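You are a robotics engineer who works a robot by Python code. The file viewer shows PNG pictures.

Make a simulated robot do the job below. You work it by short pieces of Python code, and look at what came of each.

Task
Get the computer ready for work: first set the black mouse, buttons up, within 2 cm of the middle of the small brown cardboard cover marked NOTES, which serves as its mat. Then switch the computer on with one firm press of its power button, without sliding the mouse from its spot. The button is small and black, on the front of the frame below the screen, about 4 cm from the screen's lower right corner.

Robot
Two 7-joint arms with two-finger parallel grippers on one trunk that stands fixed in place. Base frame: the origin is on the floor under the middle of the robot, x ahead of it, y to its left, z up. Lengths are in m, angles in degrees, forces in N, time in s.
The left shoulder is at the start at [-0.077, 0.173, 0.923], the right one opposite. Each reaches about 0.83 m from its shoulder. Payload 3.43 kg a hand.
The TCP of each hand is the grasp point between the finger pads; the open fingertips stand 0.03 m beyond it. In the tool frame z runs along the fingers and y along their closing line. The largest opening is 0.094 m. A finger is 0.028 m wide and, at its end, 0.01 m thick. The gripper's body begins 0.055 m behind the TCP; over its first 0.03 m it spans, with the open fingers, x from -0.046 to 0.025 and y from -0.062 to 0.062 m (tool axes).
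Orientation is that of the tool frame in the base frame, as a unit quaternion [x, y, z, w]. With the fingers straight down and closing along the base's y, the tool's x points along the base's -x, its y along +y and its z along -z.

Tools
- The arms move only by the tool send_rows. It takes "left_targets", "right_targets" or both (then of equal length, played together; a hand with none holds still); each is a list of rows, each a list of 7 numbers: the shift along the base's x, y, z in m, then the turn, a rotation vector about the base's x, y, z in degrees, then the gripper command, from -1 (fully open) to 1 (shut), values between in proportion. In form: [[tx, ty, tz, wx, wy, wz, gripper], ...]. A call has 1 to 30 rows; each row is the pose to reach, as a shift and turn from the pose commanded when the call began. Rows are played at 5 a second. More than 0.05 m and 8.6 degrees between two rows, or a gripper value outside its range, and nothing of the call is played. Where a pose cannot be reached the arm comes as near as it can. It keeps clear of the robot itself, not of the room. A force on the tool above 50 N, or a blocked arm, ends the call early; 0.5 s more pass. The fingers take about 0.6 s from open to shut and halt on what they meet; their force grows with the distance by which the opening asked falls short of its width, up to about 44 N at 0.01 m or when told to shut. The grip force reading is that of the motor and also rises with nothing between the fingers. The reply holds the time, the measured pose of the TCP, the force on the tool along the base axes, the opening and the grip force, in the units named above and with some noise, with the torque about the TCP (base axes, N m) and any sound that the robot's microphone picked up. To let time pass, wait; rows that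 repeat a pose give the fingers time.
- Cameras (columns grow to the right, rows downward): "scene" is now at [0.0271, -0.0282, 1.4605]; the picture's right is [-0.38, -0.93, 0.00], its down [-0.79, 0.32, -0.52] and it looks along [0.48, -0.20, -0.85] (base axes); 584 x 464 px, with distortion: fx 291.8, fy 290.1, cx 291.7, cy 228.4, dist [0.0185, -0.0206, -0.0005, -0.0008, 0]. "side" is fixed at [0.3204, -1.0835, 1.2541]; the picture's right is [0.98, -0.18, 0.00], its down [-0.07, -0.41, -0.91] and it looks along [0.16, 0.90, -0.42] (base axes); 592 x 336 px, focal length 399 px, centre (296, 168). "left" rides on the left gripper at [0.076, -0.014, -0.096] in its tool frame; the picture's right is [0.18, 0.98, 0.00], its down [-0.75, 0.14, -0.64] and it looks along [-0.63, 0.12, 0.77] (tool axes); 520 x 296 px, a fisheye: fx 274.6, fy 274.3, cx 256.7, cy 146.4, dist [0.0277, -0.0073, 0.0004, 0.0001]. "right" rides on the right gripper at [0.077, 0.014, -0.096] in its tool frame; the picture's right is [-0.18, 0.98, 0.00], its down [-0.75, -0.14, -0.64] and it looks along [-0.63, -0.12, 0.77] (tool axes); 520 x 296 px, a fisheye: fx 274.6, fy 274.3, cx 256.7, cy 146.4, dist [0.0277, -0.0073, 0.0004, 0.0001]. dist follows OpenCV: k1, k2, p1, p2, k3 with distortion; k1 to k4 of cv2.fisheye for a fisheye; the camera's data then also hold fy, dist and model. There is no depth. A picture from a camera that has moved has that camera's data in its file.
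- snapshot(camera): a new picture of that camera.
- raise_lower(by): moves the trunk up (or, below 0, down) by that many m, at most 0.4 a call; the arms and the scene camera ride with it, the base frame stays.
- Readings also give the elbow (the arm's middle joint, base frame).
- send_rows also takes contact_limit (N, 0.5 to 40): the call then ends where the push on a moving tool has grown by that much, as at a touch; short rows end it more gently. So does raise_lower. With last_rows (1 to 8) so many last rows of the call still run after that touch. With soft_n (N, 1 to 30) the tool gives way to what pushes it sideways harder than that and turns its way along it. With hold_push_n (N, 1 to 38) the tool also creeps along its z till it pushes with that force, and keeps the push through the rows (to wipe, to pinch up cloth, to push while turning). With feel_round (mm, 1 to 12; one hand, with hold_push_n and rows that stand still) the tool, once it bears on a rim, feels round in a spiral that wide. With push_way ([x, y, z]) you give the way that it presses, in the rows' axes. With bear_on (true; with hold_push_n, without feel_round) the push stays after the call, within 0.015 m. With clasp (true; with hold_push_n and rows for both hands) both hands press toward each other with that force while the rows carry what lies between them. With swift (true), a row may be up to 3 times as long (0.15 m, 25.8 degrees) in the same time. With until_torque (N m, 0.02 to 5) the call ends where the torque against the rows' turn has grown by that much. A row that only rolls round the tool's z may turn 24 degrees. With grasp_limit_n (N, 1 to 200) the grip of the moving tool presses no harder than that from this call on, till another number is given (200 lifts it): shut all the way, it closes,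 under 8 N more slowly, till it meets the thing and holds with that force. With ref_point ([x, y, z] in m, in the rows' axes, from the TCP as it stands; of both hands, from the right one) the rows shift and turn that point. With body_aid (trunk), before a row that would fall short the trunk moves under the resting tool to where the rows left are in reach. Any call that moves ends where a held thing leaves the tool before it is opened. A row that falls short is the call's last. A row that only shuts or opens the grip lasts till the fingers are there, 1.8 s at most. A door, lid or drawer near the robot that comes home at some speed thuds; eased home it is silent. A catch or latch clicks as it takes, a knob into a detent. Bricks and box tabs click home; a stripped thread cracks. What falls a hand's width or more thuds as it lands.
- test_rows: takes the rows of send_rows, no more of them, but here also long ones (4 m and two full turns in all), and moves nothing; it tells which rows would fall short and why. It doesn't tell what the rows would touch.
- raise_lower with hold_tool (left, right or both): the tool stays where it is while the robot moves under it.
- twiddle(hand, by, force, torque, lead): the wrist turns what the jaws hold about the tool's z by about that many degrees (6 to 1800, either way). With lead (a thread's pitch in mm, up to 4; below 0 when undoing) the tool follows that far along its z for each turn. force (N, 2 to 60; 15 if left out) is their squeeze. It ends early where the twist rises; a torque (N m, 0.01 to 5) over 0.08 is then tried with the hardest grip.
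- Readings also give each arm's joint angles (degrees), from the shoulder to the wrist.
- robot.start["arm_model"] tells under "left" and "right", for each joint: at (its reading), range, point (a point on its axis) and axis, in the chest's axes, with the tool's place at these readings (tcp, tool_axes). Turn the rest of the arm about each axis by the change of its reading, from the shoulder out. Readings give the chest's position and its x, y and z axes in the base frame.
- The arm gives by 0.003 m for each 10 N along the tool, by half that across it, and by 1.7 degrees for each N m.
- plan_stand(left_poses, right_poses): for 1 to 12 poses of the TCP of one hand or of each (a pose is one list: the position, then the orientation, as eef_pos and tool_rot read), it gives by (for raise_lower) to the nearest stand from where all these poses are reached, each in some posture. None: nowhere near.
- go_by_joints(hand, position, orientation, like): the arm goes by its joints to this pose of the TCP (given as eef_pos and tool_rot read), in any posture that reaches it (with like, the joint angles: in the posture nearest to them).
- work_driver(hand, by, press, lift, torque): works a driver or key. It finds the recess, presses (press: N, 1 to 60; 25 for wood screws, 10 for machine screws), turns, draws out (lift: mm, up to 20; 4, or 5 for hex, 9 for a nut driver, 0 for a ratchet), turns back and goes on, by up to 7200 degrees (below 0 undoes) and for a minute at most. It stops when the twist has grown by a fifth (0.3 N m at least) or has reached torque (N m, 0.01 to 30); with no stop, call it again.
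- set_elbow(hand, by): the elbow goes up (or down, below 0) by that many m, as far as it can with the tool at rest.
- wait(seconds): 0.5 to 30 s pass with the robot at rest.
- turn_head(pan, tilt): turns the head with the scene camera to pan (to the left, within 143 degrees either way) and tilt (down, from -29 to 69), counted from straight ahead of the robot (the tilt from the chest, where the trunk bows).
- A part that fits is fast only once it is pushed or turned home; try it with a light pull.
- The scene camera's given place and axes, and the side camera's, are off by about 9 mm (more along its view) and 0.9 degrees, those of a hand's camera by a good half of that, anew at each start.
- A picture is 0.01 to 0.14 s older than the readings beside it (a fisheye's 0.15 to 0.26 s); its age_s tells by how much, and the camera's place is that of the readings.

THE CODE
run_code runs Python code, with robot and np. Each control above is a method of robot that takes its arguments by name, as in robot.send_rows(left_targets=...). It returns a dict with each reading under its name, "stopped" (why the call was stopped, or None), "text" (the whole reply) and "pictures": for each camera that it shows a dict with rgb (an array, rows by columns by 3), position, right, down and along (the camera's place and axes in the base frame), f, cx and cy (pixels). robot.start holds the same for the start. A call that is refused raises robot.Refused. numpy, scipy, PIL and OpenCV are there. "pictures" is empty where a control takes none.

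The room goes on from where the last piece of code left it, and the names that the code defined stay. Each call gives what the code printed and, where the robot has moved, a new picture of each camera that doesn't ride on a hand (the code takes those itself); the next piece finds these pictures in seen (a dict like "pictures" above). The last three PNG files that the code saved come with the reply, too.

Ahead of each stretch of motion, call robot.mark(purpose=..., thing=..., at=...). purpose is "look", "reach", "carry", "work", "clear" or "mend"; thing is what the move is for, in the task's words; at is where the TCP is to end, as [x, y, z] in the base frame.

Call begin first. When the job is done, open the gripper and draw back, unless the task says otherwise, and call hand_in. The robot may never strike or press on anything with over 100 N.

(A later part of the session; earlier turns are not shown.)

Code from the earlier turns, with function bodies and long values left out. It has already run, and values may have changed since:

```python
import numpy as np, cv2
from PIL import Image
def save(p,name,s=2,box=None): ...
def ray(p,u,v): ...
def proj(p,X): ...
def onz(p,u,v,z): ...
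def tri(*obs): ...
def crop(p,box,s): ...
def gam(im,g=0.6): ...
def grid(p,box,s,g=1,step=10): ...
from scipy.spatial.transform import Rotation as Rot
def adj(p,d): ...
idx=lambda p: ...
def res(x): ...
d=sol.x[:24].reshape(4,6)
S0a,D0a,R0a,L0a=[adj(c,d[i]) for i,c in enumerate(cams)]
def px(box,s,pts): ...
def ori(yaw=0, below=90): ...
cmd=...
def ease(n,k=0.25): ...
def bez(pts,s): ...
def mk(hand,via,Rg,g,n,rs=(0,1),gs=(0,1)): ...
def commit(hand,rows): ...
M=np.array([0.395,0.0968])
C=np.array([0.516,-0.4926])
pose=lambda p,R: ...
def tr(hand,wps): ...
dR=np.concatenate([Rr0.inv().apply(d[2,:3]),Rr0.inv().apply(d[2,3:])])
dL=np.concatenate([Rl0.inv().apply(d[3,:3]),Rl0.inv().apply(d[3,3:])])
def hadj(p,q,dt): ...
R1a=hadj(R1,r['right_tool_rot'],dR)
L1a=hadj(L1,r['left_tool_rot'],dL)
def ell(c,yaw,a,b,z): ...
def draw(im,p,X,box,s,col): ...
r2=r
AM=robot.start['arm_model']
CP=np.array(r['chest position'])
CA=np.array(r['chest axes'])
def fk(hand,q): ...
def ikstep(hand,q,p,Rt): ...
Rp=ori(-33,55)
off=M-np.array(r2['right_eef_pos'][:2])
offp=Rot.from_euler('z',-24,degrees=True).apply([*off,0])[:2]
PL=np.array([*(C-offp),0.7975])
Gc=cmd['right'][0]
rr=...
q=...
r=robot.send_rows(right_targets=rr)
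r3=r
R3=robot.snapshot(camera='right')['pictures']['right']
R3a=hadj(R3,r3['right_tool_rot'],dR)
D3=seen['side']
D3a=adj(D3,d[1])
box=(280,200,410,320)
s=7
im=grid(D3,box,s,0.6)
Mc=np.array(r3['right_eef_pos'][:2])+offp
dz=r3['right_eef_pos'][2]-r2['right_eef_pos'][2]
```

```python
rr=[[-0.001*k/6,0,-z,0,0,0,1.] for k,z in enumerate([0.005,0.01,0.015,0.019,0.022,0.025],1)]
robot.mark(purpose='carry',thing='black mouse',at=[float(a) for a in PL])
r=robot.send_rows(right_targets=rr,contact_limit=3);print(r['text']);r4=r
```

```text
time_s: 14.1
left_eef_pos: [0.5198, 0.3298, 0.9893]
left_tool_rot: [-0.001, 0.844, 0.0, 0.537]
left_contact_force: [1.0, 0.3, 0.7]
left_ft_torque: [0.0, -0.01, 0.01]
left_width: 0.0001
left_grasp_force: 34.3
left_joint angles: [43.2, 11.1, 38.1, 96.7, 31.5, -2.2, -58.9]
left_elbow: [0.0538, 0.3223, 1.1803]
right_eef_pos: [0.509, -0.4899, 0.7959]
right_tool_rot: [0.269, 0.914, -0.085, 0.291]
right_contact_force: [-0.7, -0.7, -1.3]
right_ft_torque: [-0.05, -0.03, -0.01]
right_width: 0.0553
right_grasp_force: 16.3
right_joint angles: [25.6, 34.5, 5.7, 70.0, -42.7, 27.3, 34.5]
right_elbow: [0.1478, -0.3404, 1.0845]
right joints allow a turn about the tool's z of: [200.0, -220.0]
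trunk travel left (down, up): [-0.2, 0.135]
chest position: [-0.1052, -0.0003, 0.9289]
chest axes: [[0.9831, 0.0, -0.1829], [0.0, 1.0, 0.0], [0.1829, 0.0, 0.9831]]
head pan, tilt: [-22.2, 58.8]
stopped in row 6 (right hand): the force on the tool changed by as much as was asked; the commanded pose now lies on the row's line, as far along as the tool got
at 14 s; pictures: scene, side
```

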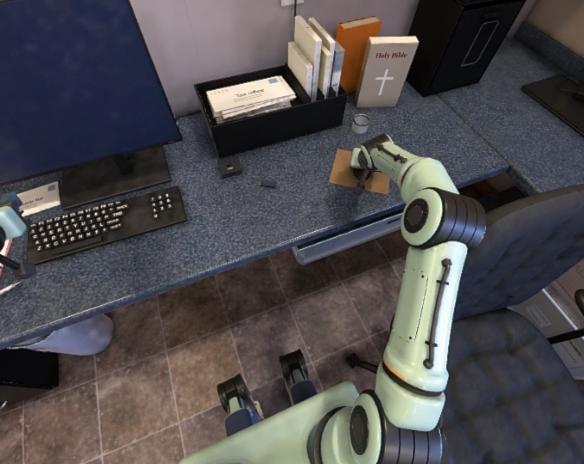

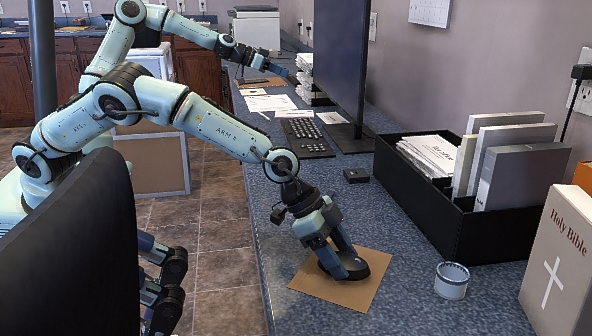

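```python
cmd['right']=[np.array(r4['right_eef_pos']),Rot.from_quat(r4['right_tool_rot']),-1.]
p=cmd['right'][0];tgt=np.array([0.42,-0.40,0.94])
rr=[[0,0,0,0,0,0,-1.]]+mk('right',[p+[-0.02,0.013,0.08],tgt],cmd['right'][1],-1.,8)
robot.mark(purpose='clear',thing='black mouse',at=[float(a) for a in tgt])
r=robot.send_rows(right_targets=rr);print(r['text']);commit('right',rr);r5=r
print(tri((L1a,21.5,4),(R1a,272.5,213.5),(S0a,171,141.3)))
D5=robot.snapshot(camera='side')['pictures']['side'];D5a=adj(D5,d[1]);box=(280,200,410,320);s=7
im=grid(D5,box,s,0.6)
draw(im,D5a,ell(C,-33,0.045,0.0268,0.787),box,s,(255,0,0));draw(im,D5a,ell(C,-33,0.05,0.0295,0.762),box,s,(0,255,0))
Image.fromarray(im).save('a.png')
```

```text
right max step 0.03 0.0
time_s: 16.7
left_eef_pos: [0.5198, 0.3298, 0.9893]
left_tool_rot: [-0.001, 0.844, 0.0, 0.537]
left_contact_force: [0.0, 0.8, 0.0]
left_ft_torque: [0.04, -0.01, 0.01]
left_width: 0.0001
left_grasp_force: 34.5
left_joint angles: [43.2, 11.1, 38.1, 96.7, 31.5, -2.2, -58.9]
left_elbow: [0.0538, 0.3223, 1.1803]
right_eef_pos: [0.4192, -0.3979, 0.9409]
right_tool_rot: [0.27, 0.915, -0.085, 0.288]
right_contact_force: [0.8, -0.2, 0.8]
right_ft_torque: [-0.01, 0.02, -0.02]
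right_width: 0.0939
right_grasp_force: 0.1
right_joint angles: [15.7, 5.1, 6.0, 96.2, -46.2, 36.7, 44.6]
right_elbow: [0.0399, -0.2938, 1.2031]
right joints allow a turn about the tool's z of: [130.0, -220.0]
trunk travel left (down, up): [-0.2, 0.135]
chest position: [-0.1052, -0.0003, 0.929]
chest axes: [[0.9831, 0.0, -0.1829], [0.0, 1.0, 0.0], [0.1829, 0.0, 0.9831]]
head pan, tilt: [-22.2, 58.8]
(array([0.6974, 0.0189, 0.8895]), [0.0012, 0.0021, 0.0014])
at 17 s; pictures: scene, side, a.png
```

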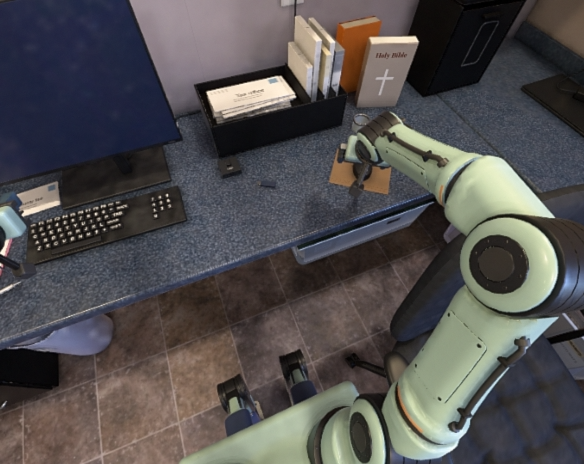

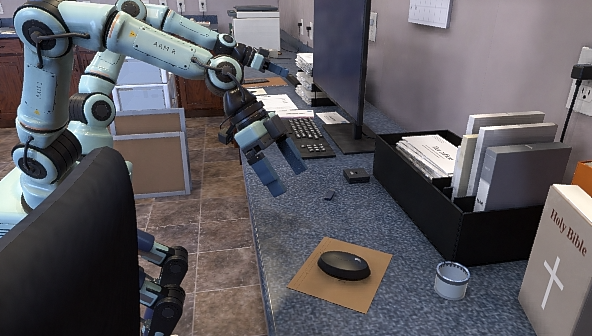

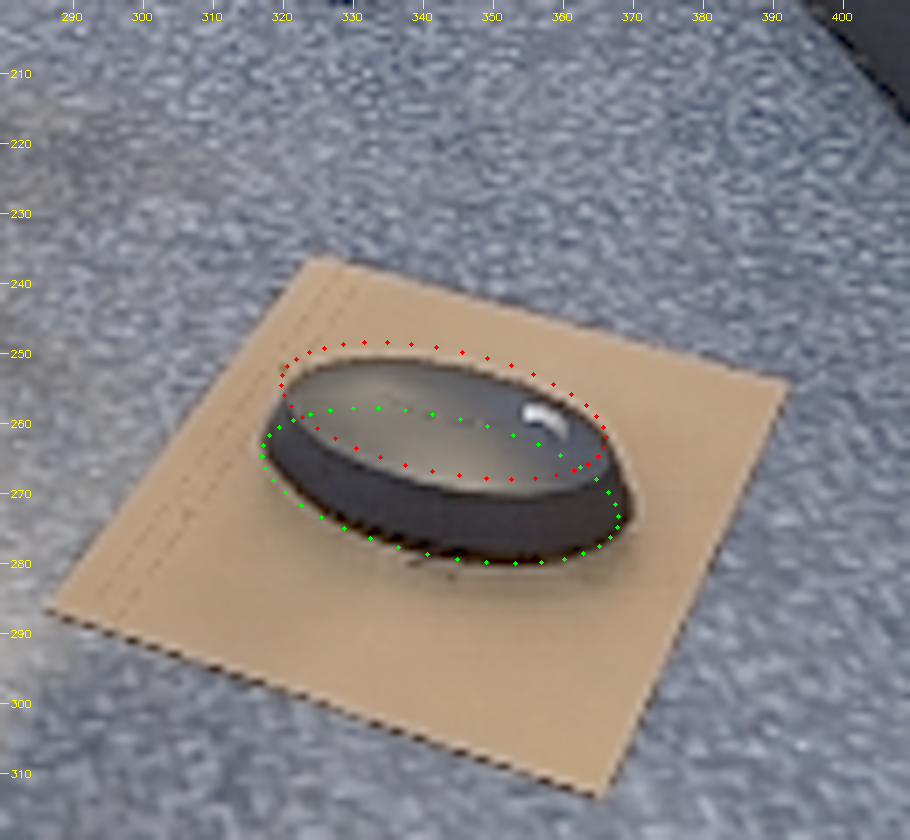

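```python
B=np.array([0.6975,0.019,0.8893]);Rb=ori(0,25);zb=Rb.as_matrix()[:,2]
preB=B-[0.0331,0,0]-0.07*zb
rl=mk('left',[[0.52,0.12,0.975],preB-0.06*zb,preB],Rb,1.,12)
t=robot.test_rows(left_targets=rl)['text'];print(t,preB)
if 'every row' in t:
    robot.mark(purpose='reach',thing='power button',at=[float(a) for a in preB])
    r=robot.send_rows(left_targets=rl);print(r['text']);commit('left',rl);r6=r
    L6=robot.snapshot(camera='left')['pictures']['left'];save(L6,'l.png')
    Image.fromarray(grid(L6,(200,30,310,130),9,0.45)).save('a.png')
```

```text
left max step 0.0357 0.0
every row is in reach [0.60095845 0.019      0.91888328]
time_s: 19.6
left_eef_pos: [0.6014, 0.0195, 0.9213]
left_tool_rot: [-0.001, 0.844, 0.0, 0.537]
left_contact_force: [-0.1, -0.1, 0.4]
left_ft_torque: [0.03, 0.01, 0.0]
left_width: 0.0001
left_grasp_force: 33.7
left_joint angles: [-8.6, 42.2, 24.3, 79.3, 60.1, -40.5, -83.9]
left_elbow: [0.1971, 0.2013, 1.0981]
right_eef_pos: [0.4197, -0.3975, 0.9404]
right_tool_rot: [0.27, 0.915, -0.085, 0.288]
right_contact_force: [-0.9, -0.7, -0.7]
right_ft_torque: [0.01, -0.01, -0.01]
right_width: 0.0939
right_grasp_force: 0.0
right_joint angles: [15.7, 5.2, 6.0, 96.1, -46.1, 36.7, 44.5]
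right_elbow: [0.0399, -0.2938, 1.2031]
left joints allow a turn about the tool's z of: [100.0, -330.0]
trunk travel left (down, up): [-0.2, 0.135]
chest position: [-0.1052, -0.0003, 0.929]
chest axes: [[0.9831, 0.0, -0.1829], [0.0, 1.0, 0.0], [0.1829, 0.0, 0.9831]]
head pan, tilt: [-22.2, 58.8]
at 20 s; pictures: scene, side, l.png, a.png
```

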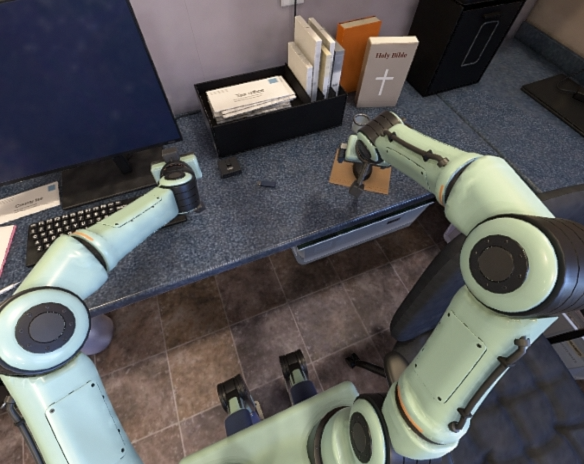

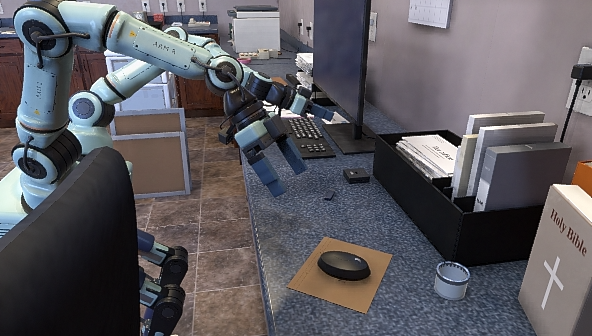

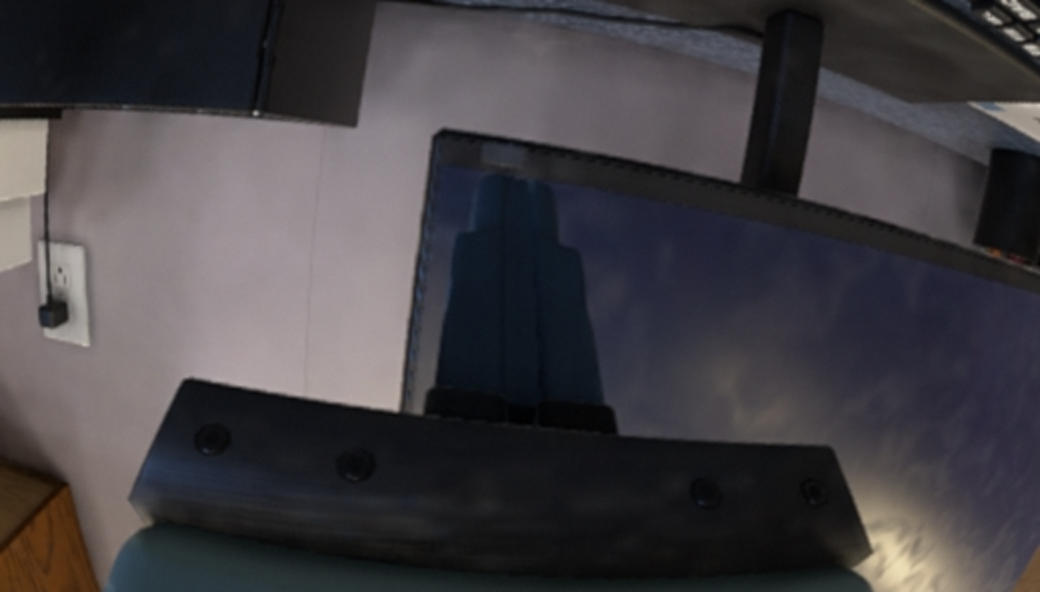

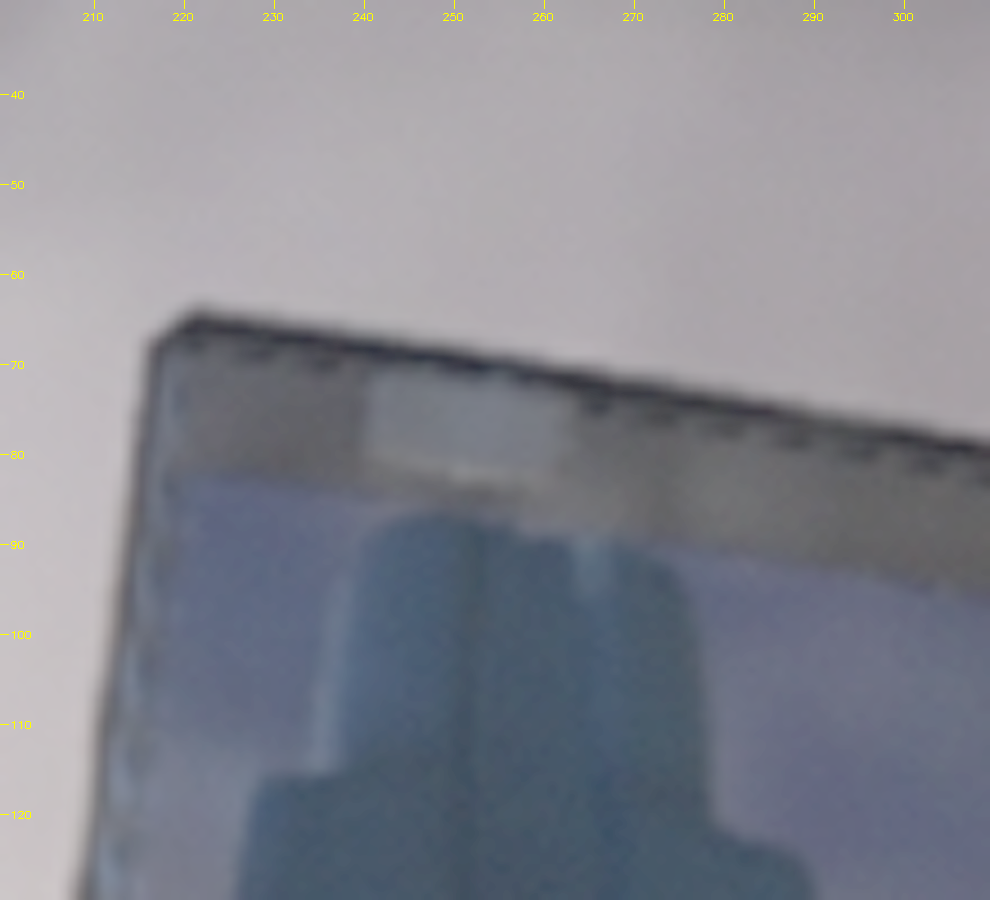

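```python
Ls=[robot.snapshot(camera='left')['pictures']['left'] for _ in range(6)]
L6=dict(Ls[-1]);L6['rgb']=np.mean([a['rgb'] for a in Ls],0).round().astype(np.uint8)
for k in('position','right','down','along'):L6[k]=np.mean([a[k] for a in Ls],0)
print([a['position'] for a in Ls],L6['along'])
L6a=hadj(L6,r6['left_tool_rot'],dL)
def onx(p,a,b,x):
    o,dd=ray(p,a,b);return o+dd*(x-o[0])/dd[0]
print(tri((L6a,251.5,76.7),(L1a,21.5,4),(R1a,272.5,213.5),(S0a,171,141.3)))
for a,b in [(251.5,76.7),(240.5,70.5),(240,80),(263,74.5),(262,84),(217,67.5),(218,81.5)]: print(a,b,onx(L6a,a,b,0.698).round(4),onx(L6,a,b,0.698).round(4))
T=np.array(r6['left_eef_pos']);Q=Rot.from_quat(r6['left_tool_rot'])
tips=T+Q.apply([[0.014,y,0.03] for y in(-0.01,0,0.01)])
print(proj(L6a,tips),proj(L6,tips))
im=crop(L6,(205,55,290,105),12).astype(float);im=np.clip((im-15)/(90-15),0,1)*255
Image.fromarray(im.astype(np.uint8)).save('a.png')
Ds=[robot.snapshot(camera='side')['pictures']['side'] for _ in range(4)]
D6=dict(Ds[-1]);D6['rgb']=np.mean([a['rgb'] for a in Ds],0).round().astype(np.uint8)
box=(295,85,375,140);s=12;im=grid(D6,box,s,0.6,5)
draw(im,adj(D6,d[1]),T+Q.apply([[x,-0.01,0.03] for x in(-0.014,0.014)]),box,s,(255,0,0));draw(im,adj(D6,d[1]),[B],box,s,(0,255,0))
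Image.fromarray(im).save('b.png')
```

```text
[array([0.4821, 0.0041, 0.8924]), array([0.4821, 0.0041, 0.8924]), array([0.4821, 0.0041, 0.8924]), array([0.4821, 0.0041, 0.8924]), array([0.4821, 0.0041, 0.8924]), array([0.4821, 0.0041, 0.8924])] [0.9616 0.1202 0.2467]
(array([0.6975, 0.0187, 0.8897]), [0.0007, 0.0012, 0.002, 0.0017])
251.5 76.7 [0.698  0.0182 0.8901] [0.698  0.0177 0.8929]
240.5 70.5 [0.698  0.009  0.8867] [0.698  0.0085 0.8895]
240 80 [0.698  0.0097 0.8941] [0.698  0.0093 0.8969]
263 74.5 [0.698  0.0268 0.8869] [0.698  0.0263 0.8897]
262 84 [0.698  0.0272 0.8945] [0.698  0.0268 0.8972]
217 67.5 [ 0.698  -0.0094  0.887 ] [ 0.698  -0.0099  0.8899]
218 81.5 [ 0.698  -0.007   0.8977] [ 0.698  -0.0074  0.9006]
[[241.34637339  86.56066627]
 [260.68085639  89.5888748 ]
 [279.72372101  92.74487789]] [[243.76482933  81.83035541]
 [263.12717891  84.96838631]
 [282.1649385   88.2427061 ]]
at 20 s; pictures: a.png, b.png
```

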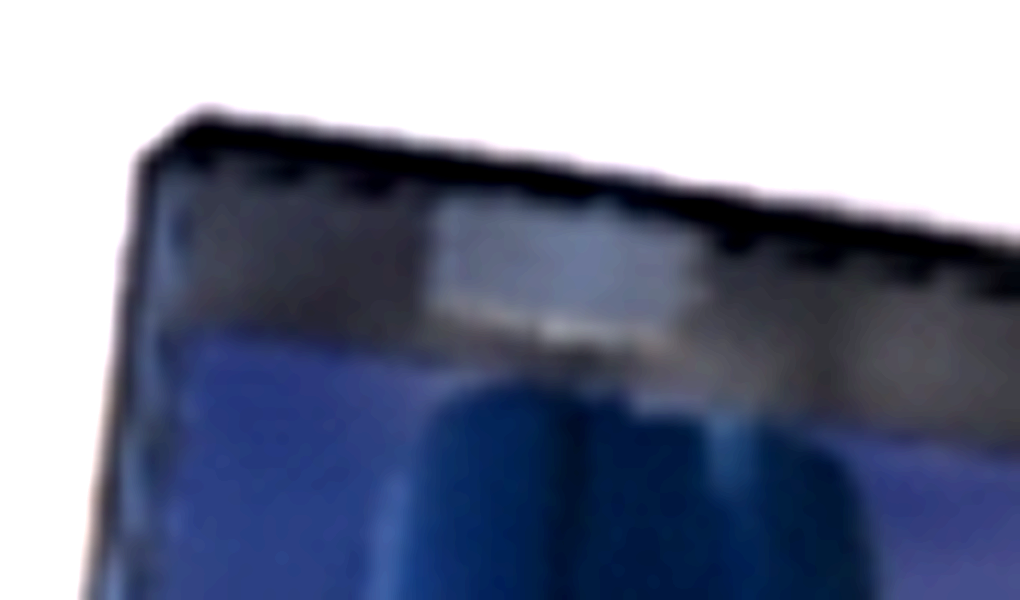

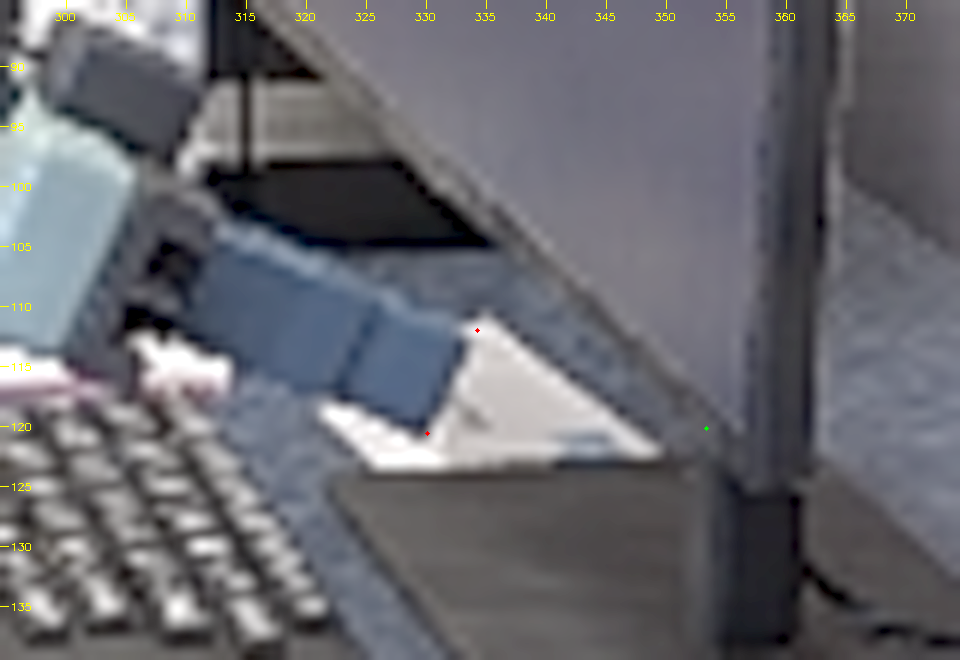

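```python
Rb2=ori(-15,25);corner=np.array([-0.014,0.01,0.03])
Bt=np.array([0.6975,0.0225,0.8905])
near=Bt-[0.008,0,0]-Rb2.apply(corner)
rl=mk('left',[near-[0.03,0,0],near],Rb2,1.,7,rs=(0,0.85))
t=robot.test_rows(left_targets=rl+[[rl[-1][0]+0.02]+rl[-1][1:]])['text'];print(t,near)
if 'every row' in t:
    robot.mark(purpose='reach',thing='power button',at=[float(a) for a in near])
    r=robot.send_rows(left_targets=rl);print(r['text']);commit('left',rl);r7=r
    print('corner',np.array(r['left_eef_pos'])+Rot.from_quat(r['left_tool_rot']).apply(corner))
    L7=robot.snapshot(camera='left')['pictures']['left'];L7a=hadj(L7,r['left_tool_rot'],dL)
    box=(190,70,350,180);s=6;im=grid(L7,box,s,0.45)
    draw(im,L7a,[[0.698,y,z] for y in(0.0095,0.027) for z in(0.8868,0.8943)]+[[0.698,-0.0094,0.887]]+[[0.698,y,0.8865] for y in (0.04,0.05,0.06)],box,s,(255,0,0))
    Image.fromarray(im).save('a.png')
    D7=robot.snapshot(camera='side')['pictures']['side'];Image.fromarray(grid(D7,(295,85,375,140),12,0.6,5)).save('b.png')
```

```text
left max step 0.011 3.08
every row is in reach [0.65493398 0.02140918 0.89049024]
time_s: 21.4
left_eef_pos: [0.6553, 0.0209, 0.8917]
left_tool_rot: [0.111, 0.837, -0.069, 0.531]
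left_contact_force: [0.2, 0.1, -0.4]
left_ft_torque: [-0.01, 0.01, 0.0]
left_width: 0.0001
left_grasp_force: 34.0
left_joint angles: [-6.2, 49.5, 19.0, 63.7, 70.1, -15.6, -103.3]
left_elbow: [0.2182, 0.1974, 1.0587]
right_eef_pos: [0.4197, -0.3975, 0.9404]
right_tool_rot: [0.27, 0.915, -0.085, 0.288]
right_contact_force: [-1.1, -0.6, 0.1]
right_ft_torque: [-0.02, -0.01, -0.02]
right_width: 0.0939
right_grasp_force: 0.0
right_joint angles: [15.7, 5.2, 6.0, 96.1, -46.1, 36.7, 44.5]
right_elbow: [0.0399, -0.2938, 1.2031]
left joints allow a turn about the tool's z of: [310.0, -350.0]
trunk travel left (down, up): [-0.2, 0.135]
chest position: [-0.1052, -0.0003, 0.929]
chest axes: [[0.9831, 0.0, -0.1829], [0.0, 1.0, 0.0], [0.1829, 0.0, 0.9831]]
head pan, tilt: [-22.2, 58.8]
corner [0.68986628 0.02197775 0.89159765]
at 21 s; pictures: scene, side, a.png, b.png
```

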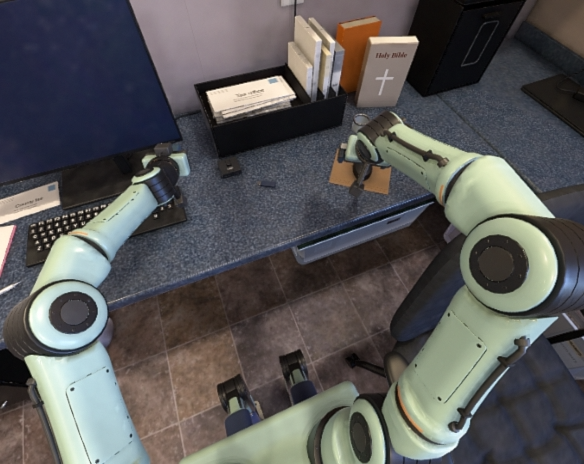

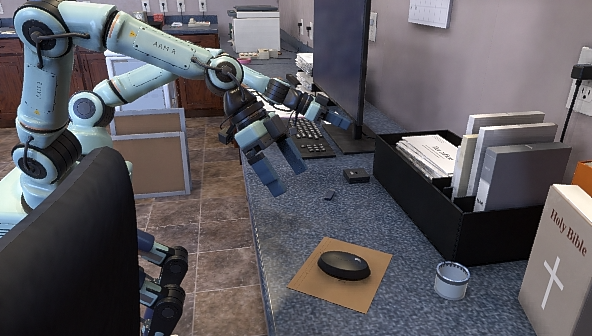

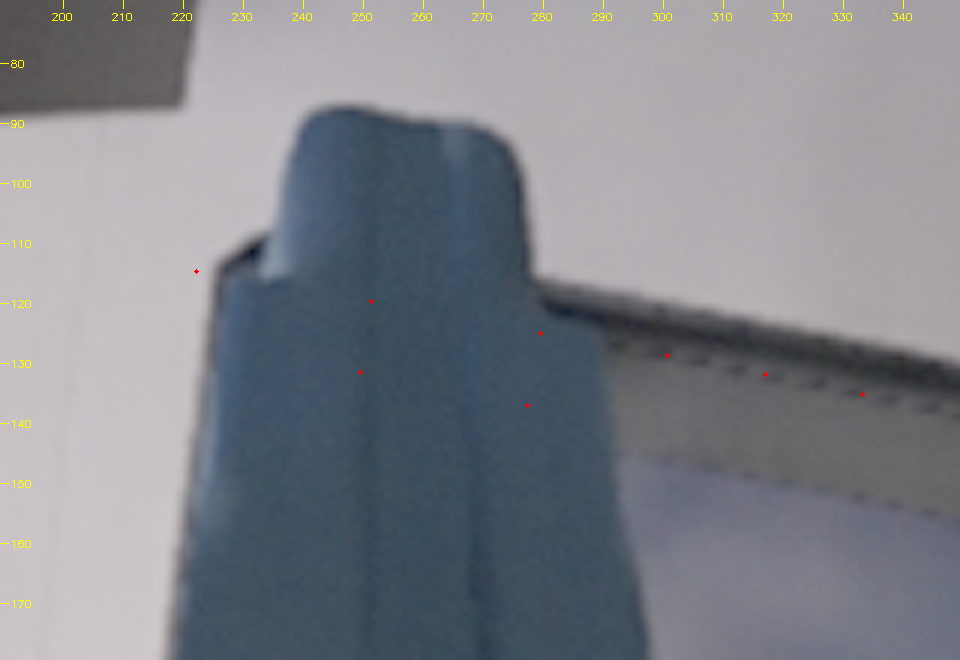

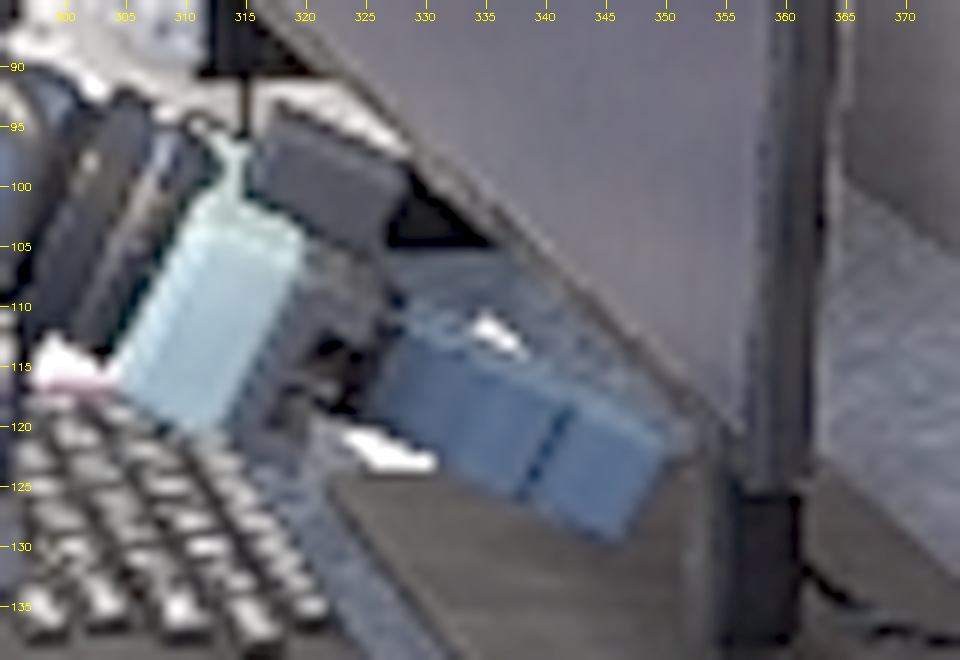

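```python
xs=[0.002,0.004,0.0055]+list(np.arange(0.0065,0.0196,0.001))
rl=[[float(x),0,-0.0007*min(1,x/0.004),0,0,0,1.] for x in xs]
rl+=[[xs[-1]-b,0,-0.0007,0,0,0,1.] for b in (0.008,0.02,0.03)]
rl=[[float(a) for a in row] for row in rl]
robot.mark(purpose='work',thing='power button',at=[float(a) for a in near+[0.011,0,0]])
r=robot.send_rows(left_targets=rl,contact_limit=8,last_rows=3);print(r['text']);r8=r
L8=robot.snapshot(camera='left')['pictures']['left'];save(L8,'l.png')
```

```text
time_s: 25.7
left_eef_pos: [0.6369, 0.0206, 0.891]
left_tool_rot: [0.11, 0.837, -0.069, 0.531]
left_contact_force: [0.3, 0.5, 0.0]
left_ft_torque: [0.02, -0.02, 0.01]
left_width: 0.0001
left_grasp_force: 34.1
left_joint angles: [-4.4, 46.6, 21.3, 70.6, 59.1, -18.1, -92.5]
left_elbow: [0.2096, 0.2093, 1.0707]
right_eef_pos: [0.4197, -0.3975, 0.9404]
right_tool_rot: [0.27, 0.915, -0.085, 0.287]
right_contact_force: [0.6, 0.7, 1.5]
right_ft_torque: [0.0, 0.01, -0.02]
right_width: 0.0939
right_grasp_force: 0.1
right_joint angles: [15.7, 5.2, 6.0, 96.1, -46.0, 36.7, 44.5]
right_elbow: [0.0399, -0.2938, 1.2031]
left joints allow a turn about the tool's z of: [310.0, -340.0]
a touch in row 14; it went on from row 18
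trunk travel left (down, up): [-0.2, 0.135]
chest position: [-0.1052, -0.0003, 0.929]
chest axes: [[0.9831, 0.0, -0.1829], [0.0, 1.0, 0.0], [0.1829, 0.0, 0.9831]]
head pan, tilt: [-22.2, 58.8]
heard: click
at 26 s; pictures: scene, side, l.png
```

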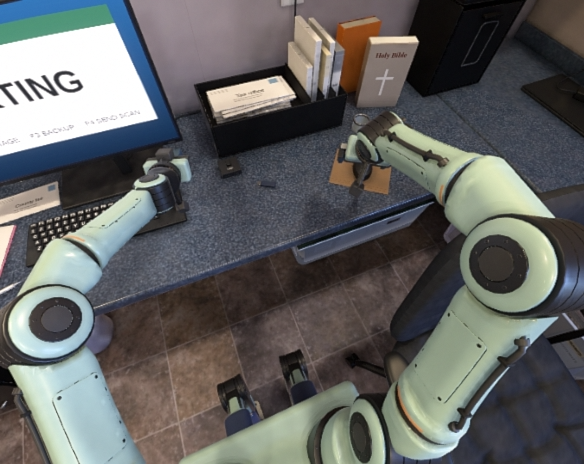

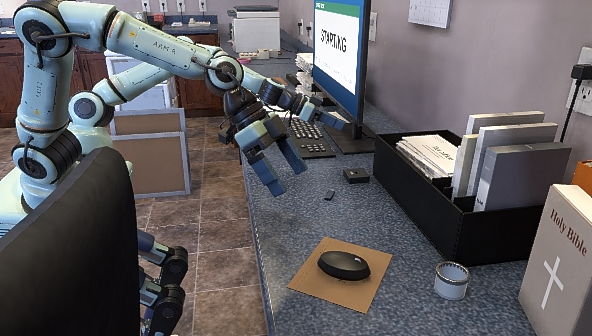

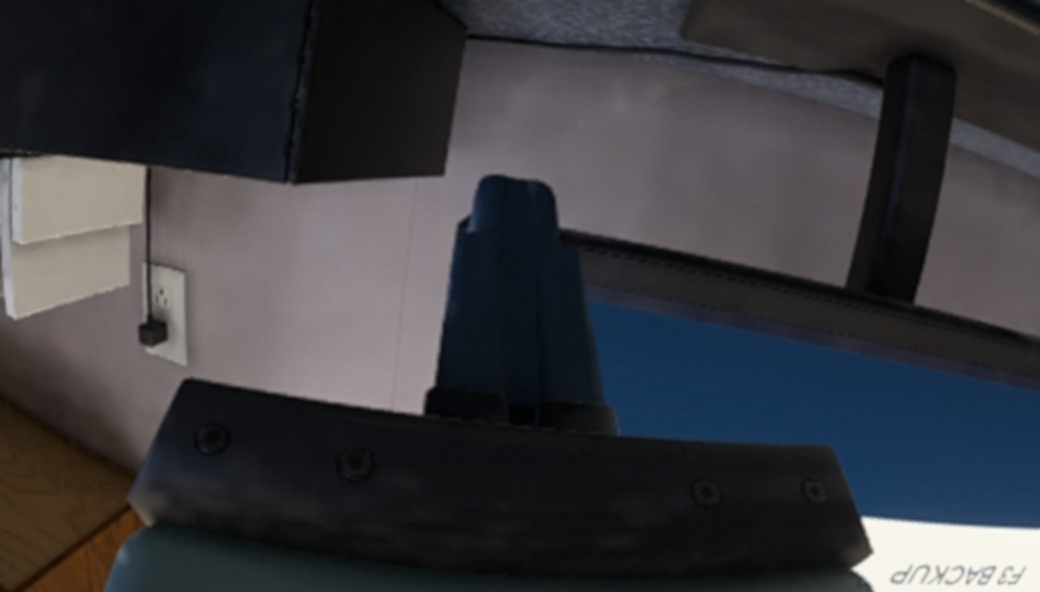

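```python
cmd['left']=[np.array(r8['left_eef_pos']),Rot.from_quat(r8['left_tool_rot']),1.]
p=cmd['left'][0];tgt=np.array([0.50,0.08,0.98])
rl=mk('left',[p+[-0.07,0.015,0.02],tgt],cmd['left'][1],-1.,8,gs=(0.15,0.9))
robot.mark(purpose='clear',thing='power button',at=[float(a) for a in tgt])
r=robot.send_rows(left_targets=rl);print(r['text']);commit('left',rl)
D9=robot.snapshot(camera='side')['pictures']['side'];R9=robot.snapshot(camera='right')['pictures']['right']
R9a=hadj(R9,r['right_tool_rot'],dR)
save(D9,'a.png');save(R9,'r.png')
box=(280,200,410,320);s=7;im=grid(D9,box,s,0.6)
draw(im,adj(D9,d[1]),ell(C,-33,0.05,0.0295,0.762),box,s,(0,255,0));Image.fromarray(im).save('b.png')
```

```text
left max step 0.0269 0.0
time_s: 27.8
left_eef_pos: [0.4993, 0.0802, 0.9791]
left_tool_rot: [0.108, 0.836, -0.068, 0.534]
left_contact_force: [0.3, 0.4, -0.2]
left_ft_torque: [0.01, 0.04, 0.02]
left_width: 0.0938
left_grasp_force: 0.0
left_joint angles: [7.4, 14.8, 29.4, 107.6, 49.1, -19.7, -73.6]
left_elbow: [0.0883, 0.2727, 1.1838]
right_eef_pos: [0.4196, -0.3975, 0.9404]
right_tool_rot: [0.27, 0.915, -0.085, 0.288]
right_contact_force: [0.6, -0.5, -0.3]
right_ft_torque: [0.03, -0.01, 0.0]
right_width: 0.0939
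right_grasp_force: 0.0
right_joint angles: [15.7, 5.2, 6.0, 96.1, -46.0, 36.7, 44.5]
right_elbow: [0.0399, -0.2938, 1.2031]
left joints allow a turn about the tool's z of: [300.0, -340.0]
trunk travel left (down, up): [-0.2, 0.135]
chest position: [-0.1052, -0.0003, 0.929]
chest axes: [[0.9831, 0.0, -0.1829], [0.0, 1.0, 0.0], [0.1829, 0.0, 0.9831]]
head pan, tilt: [-22.2, 58.8]
at 28 s; pictures: scene, side, a.png, r.png, b.png
```

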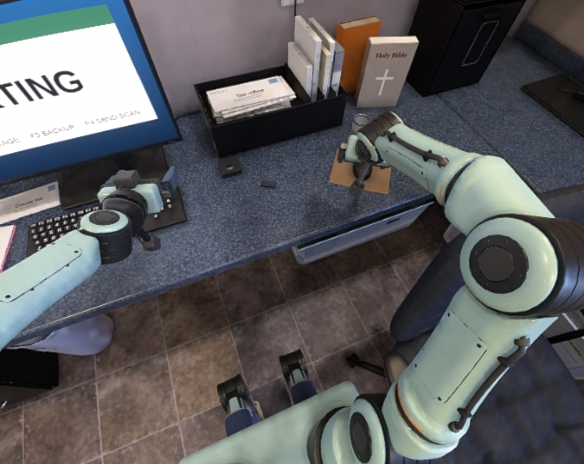

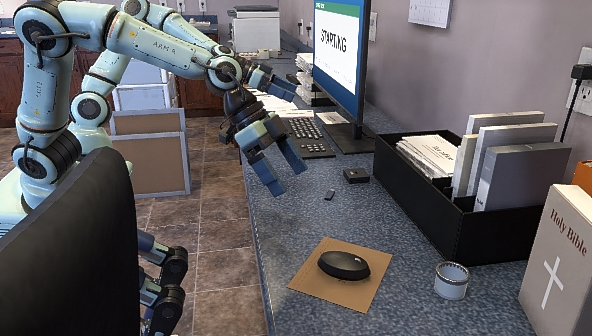

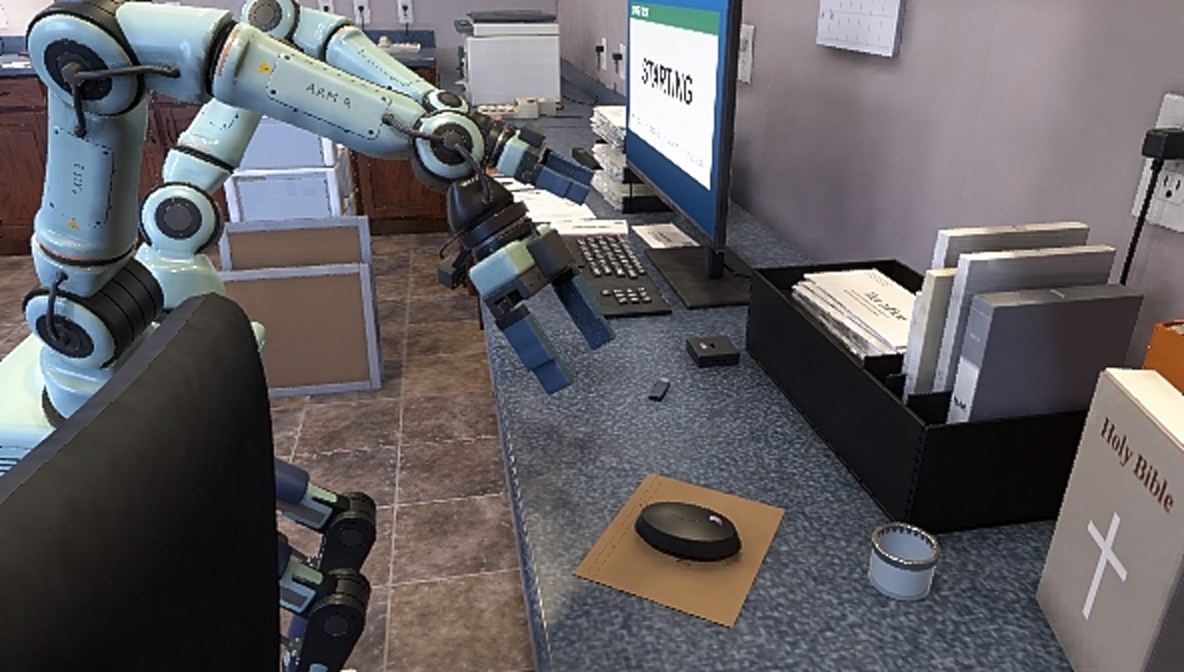

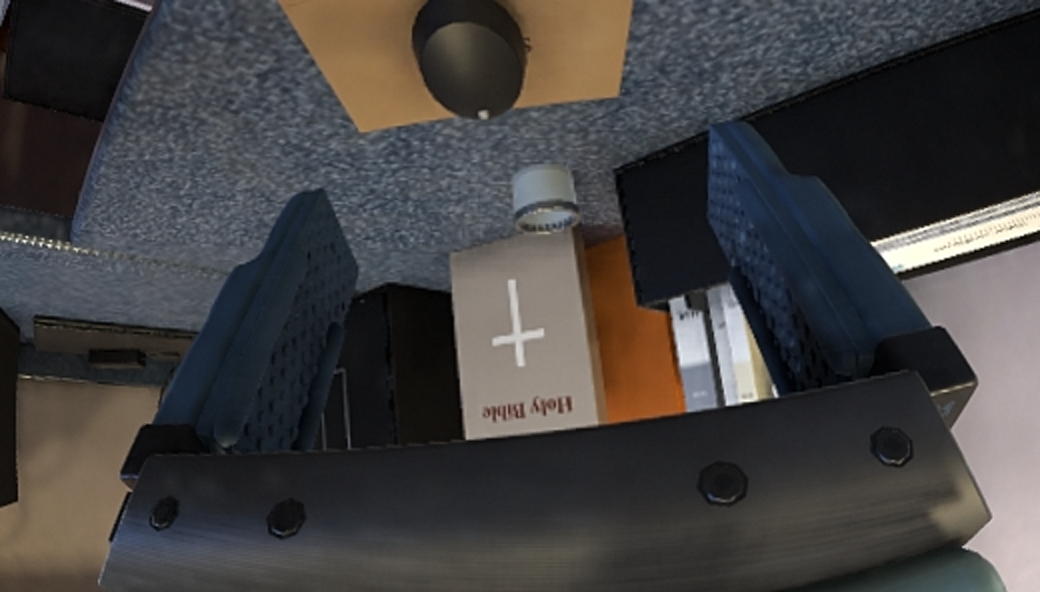

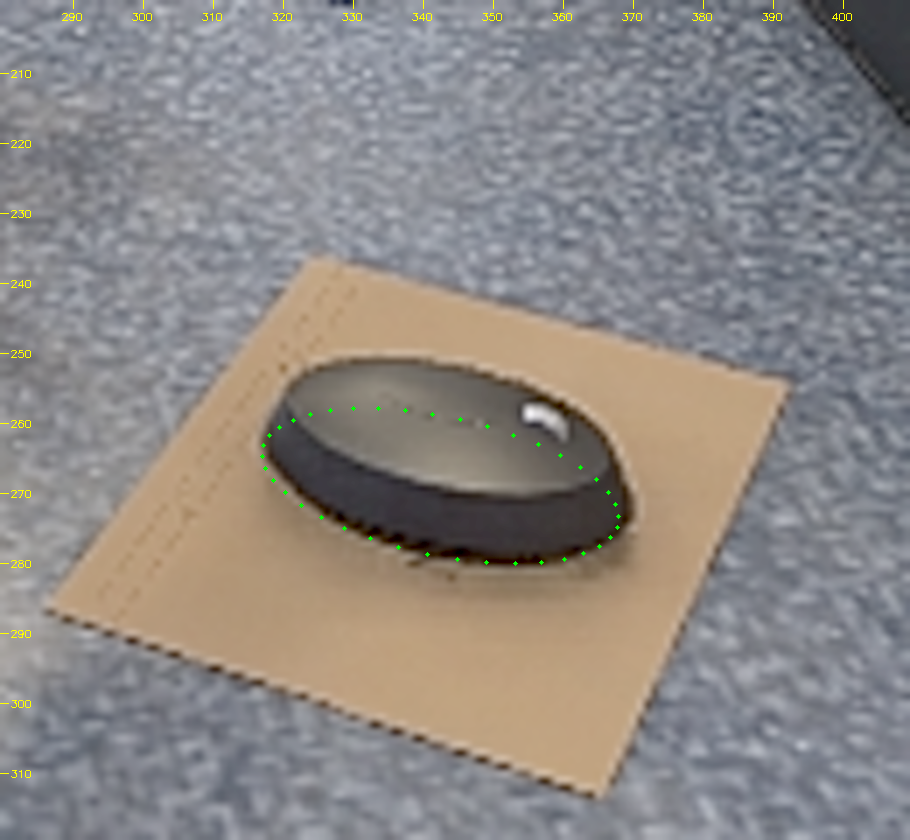

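Request:
hand_in()

```text
Handed in.
```

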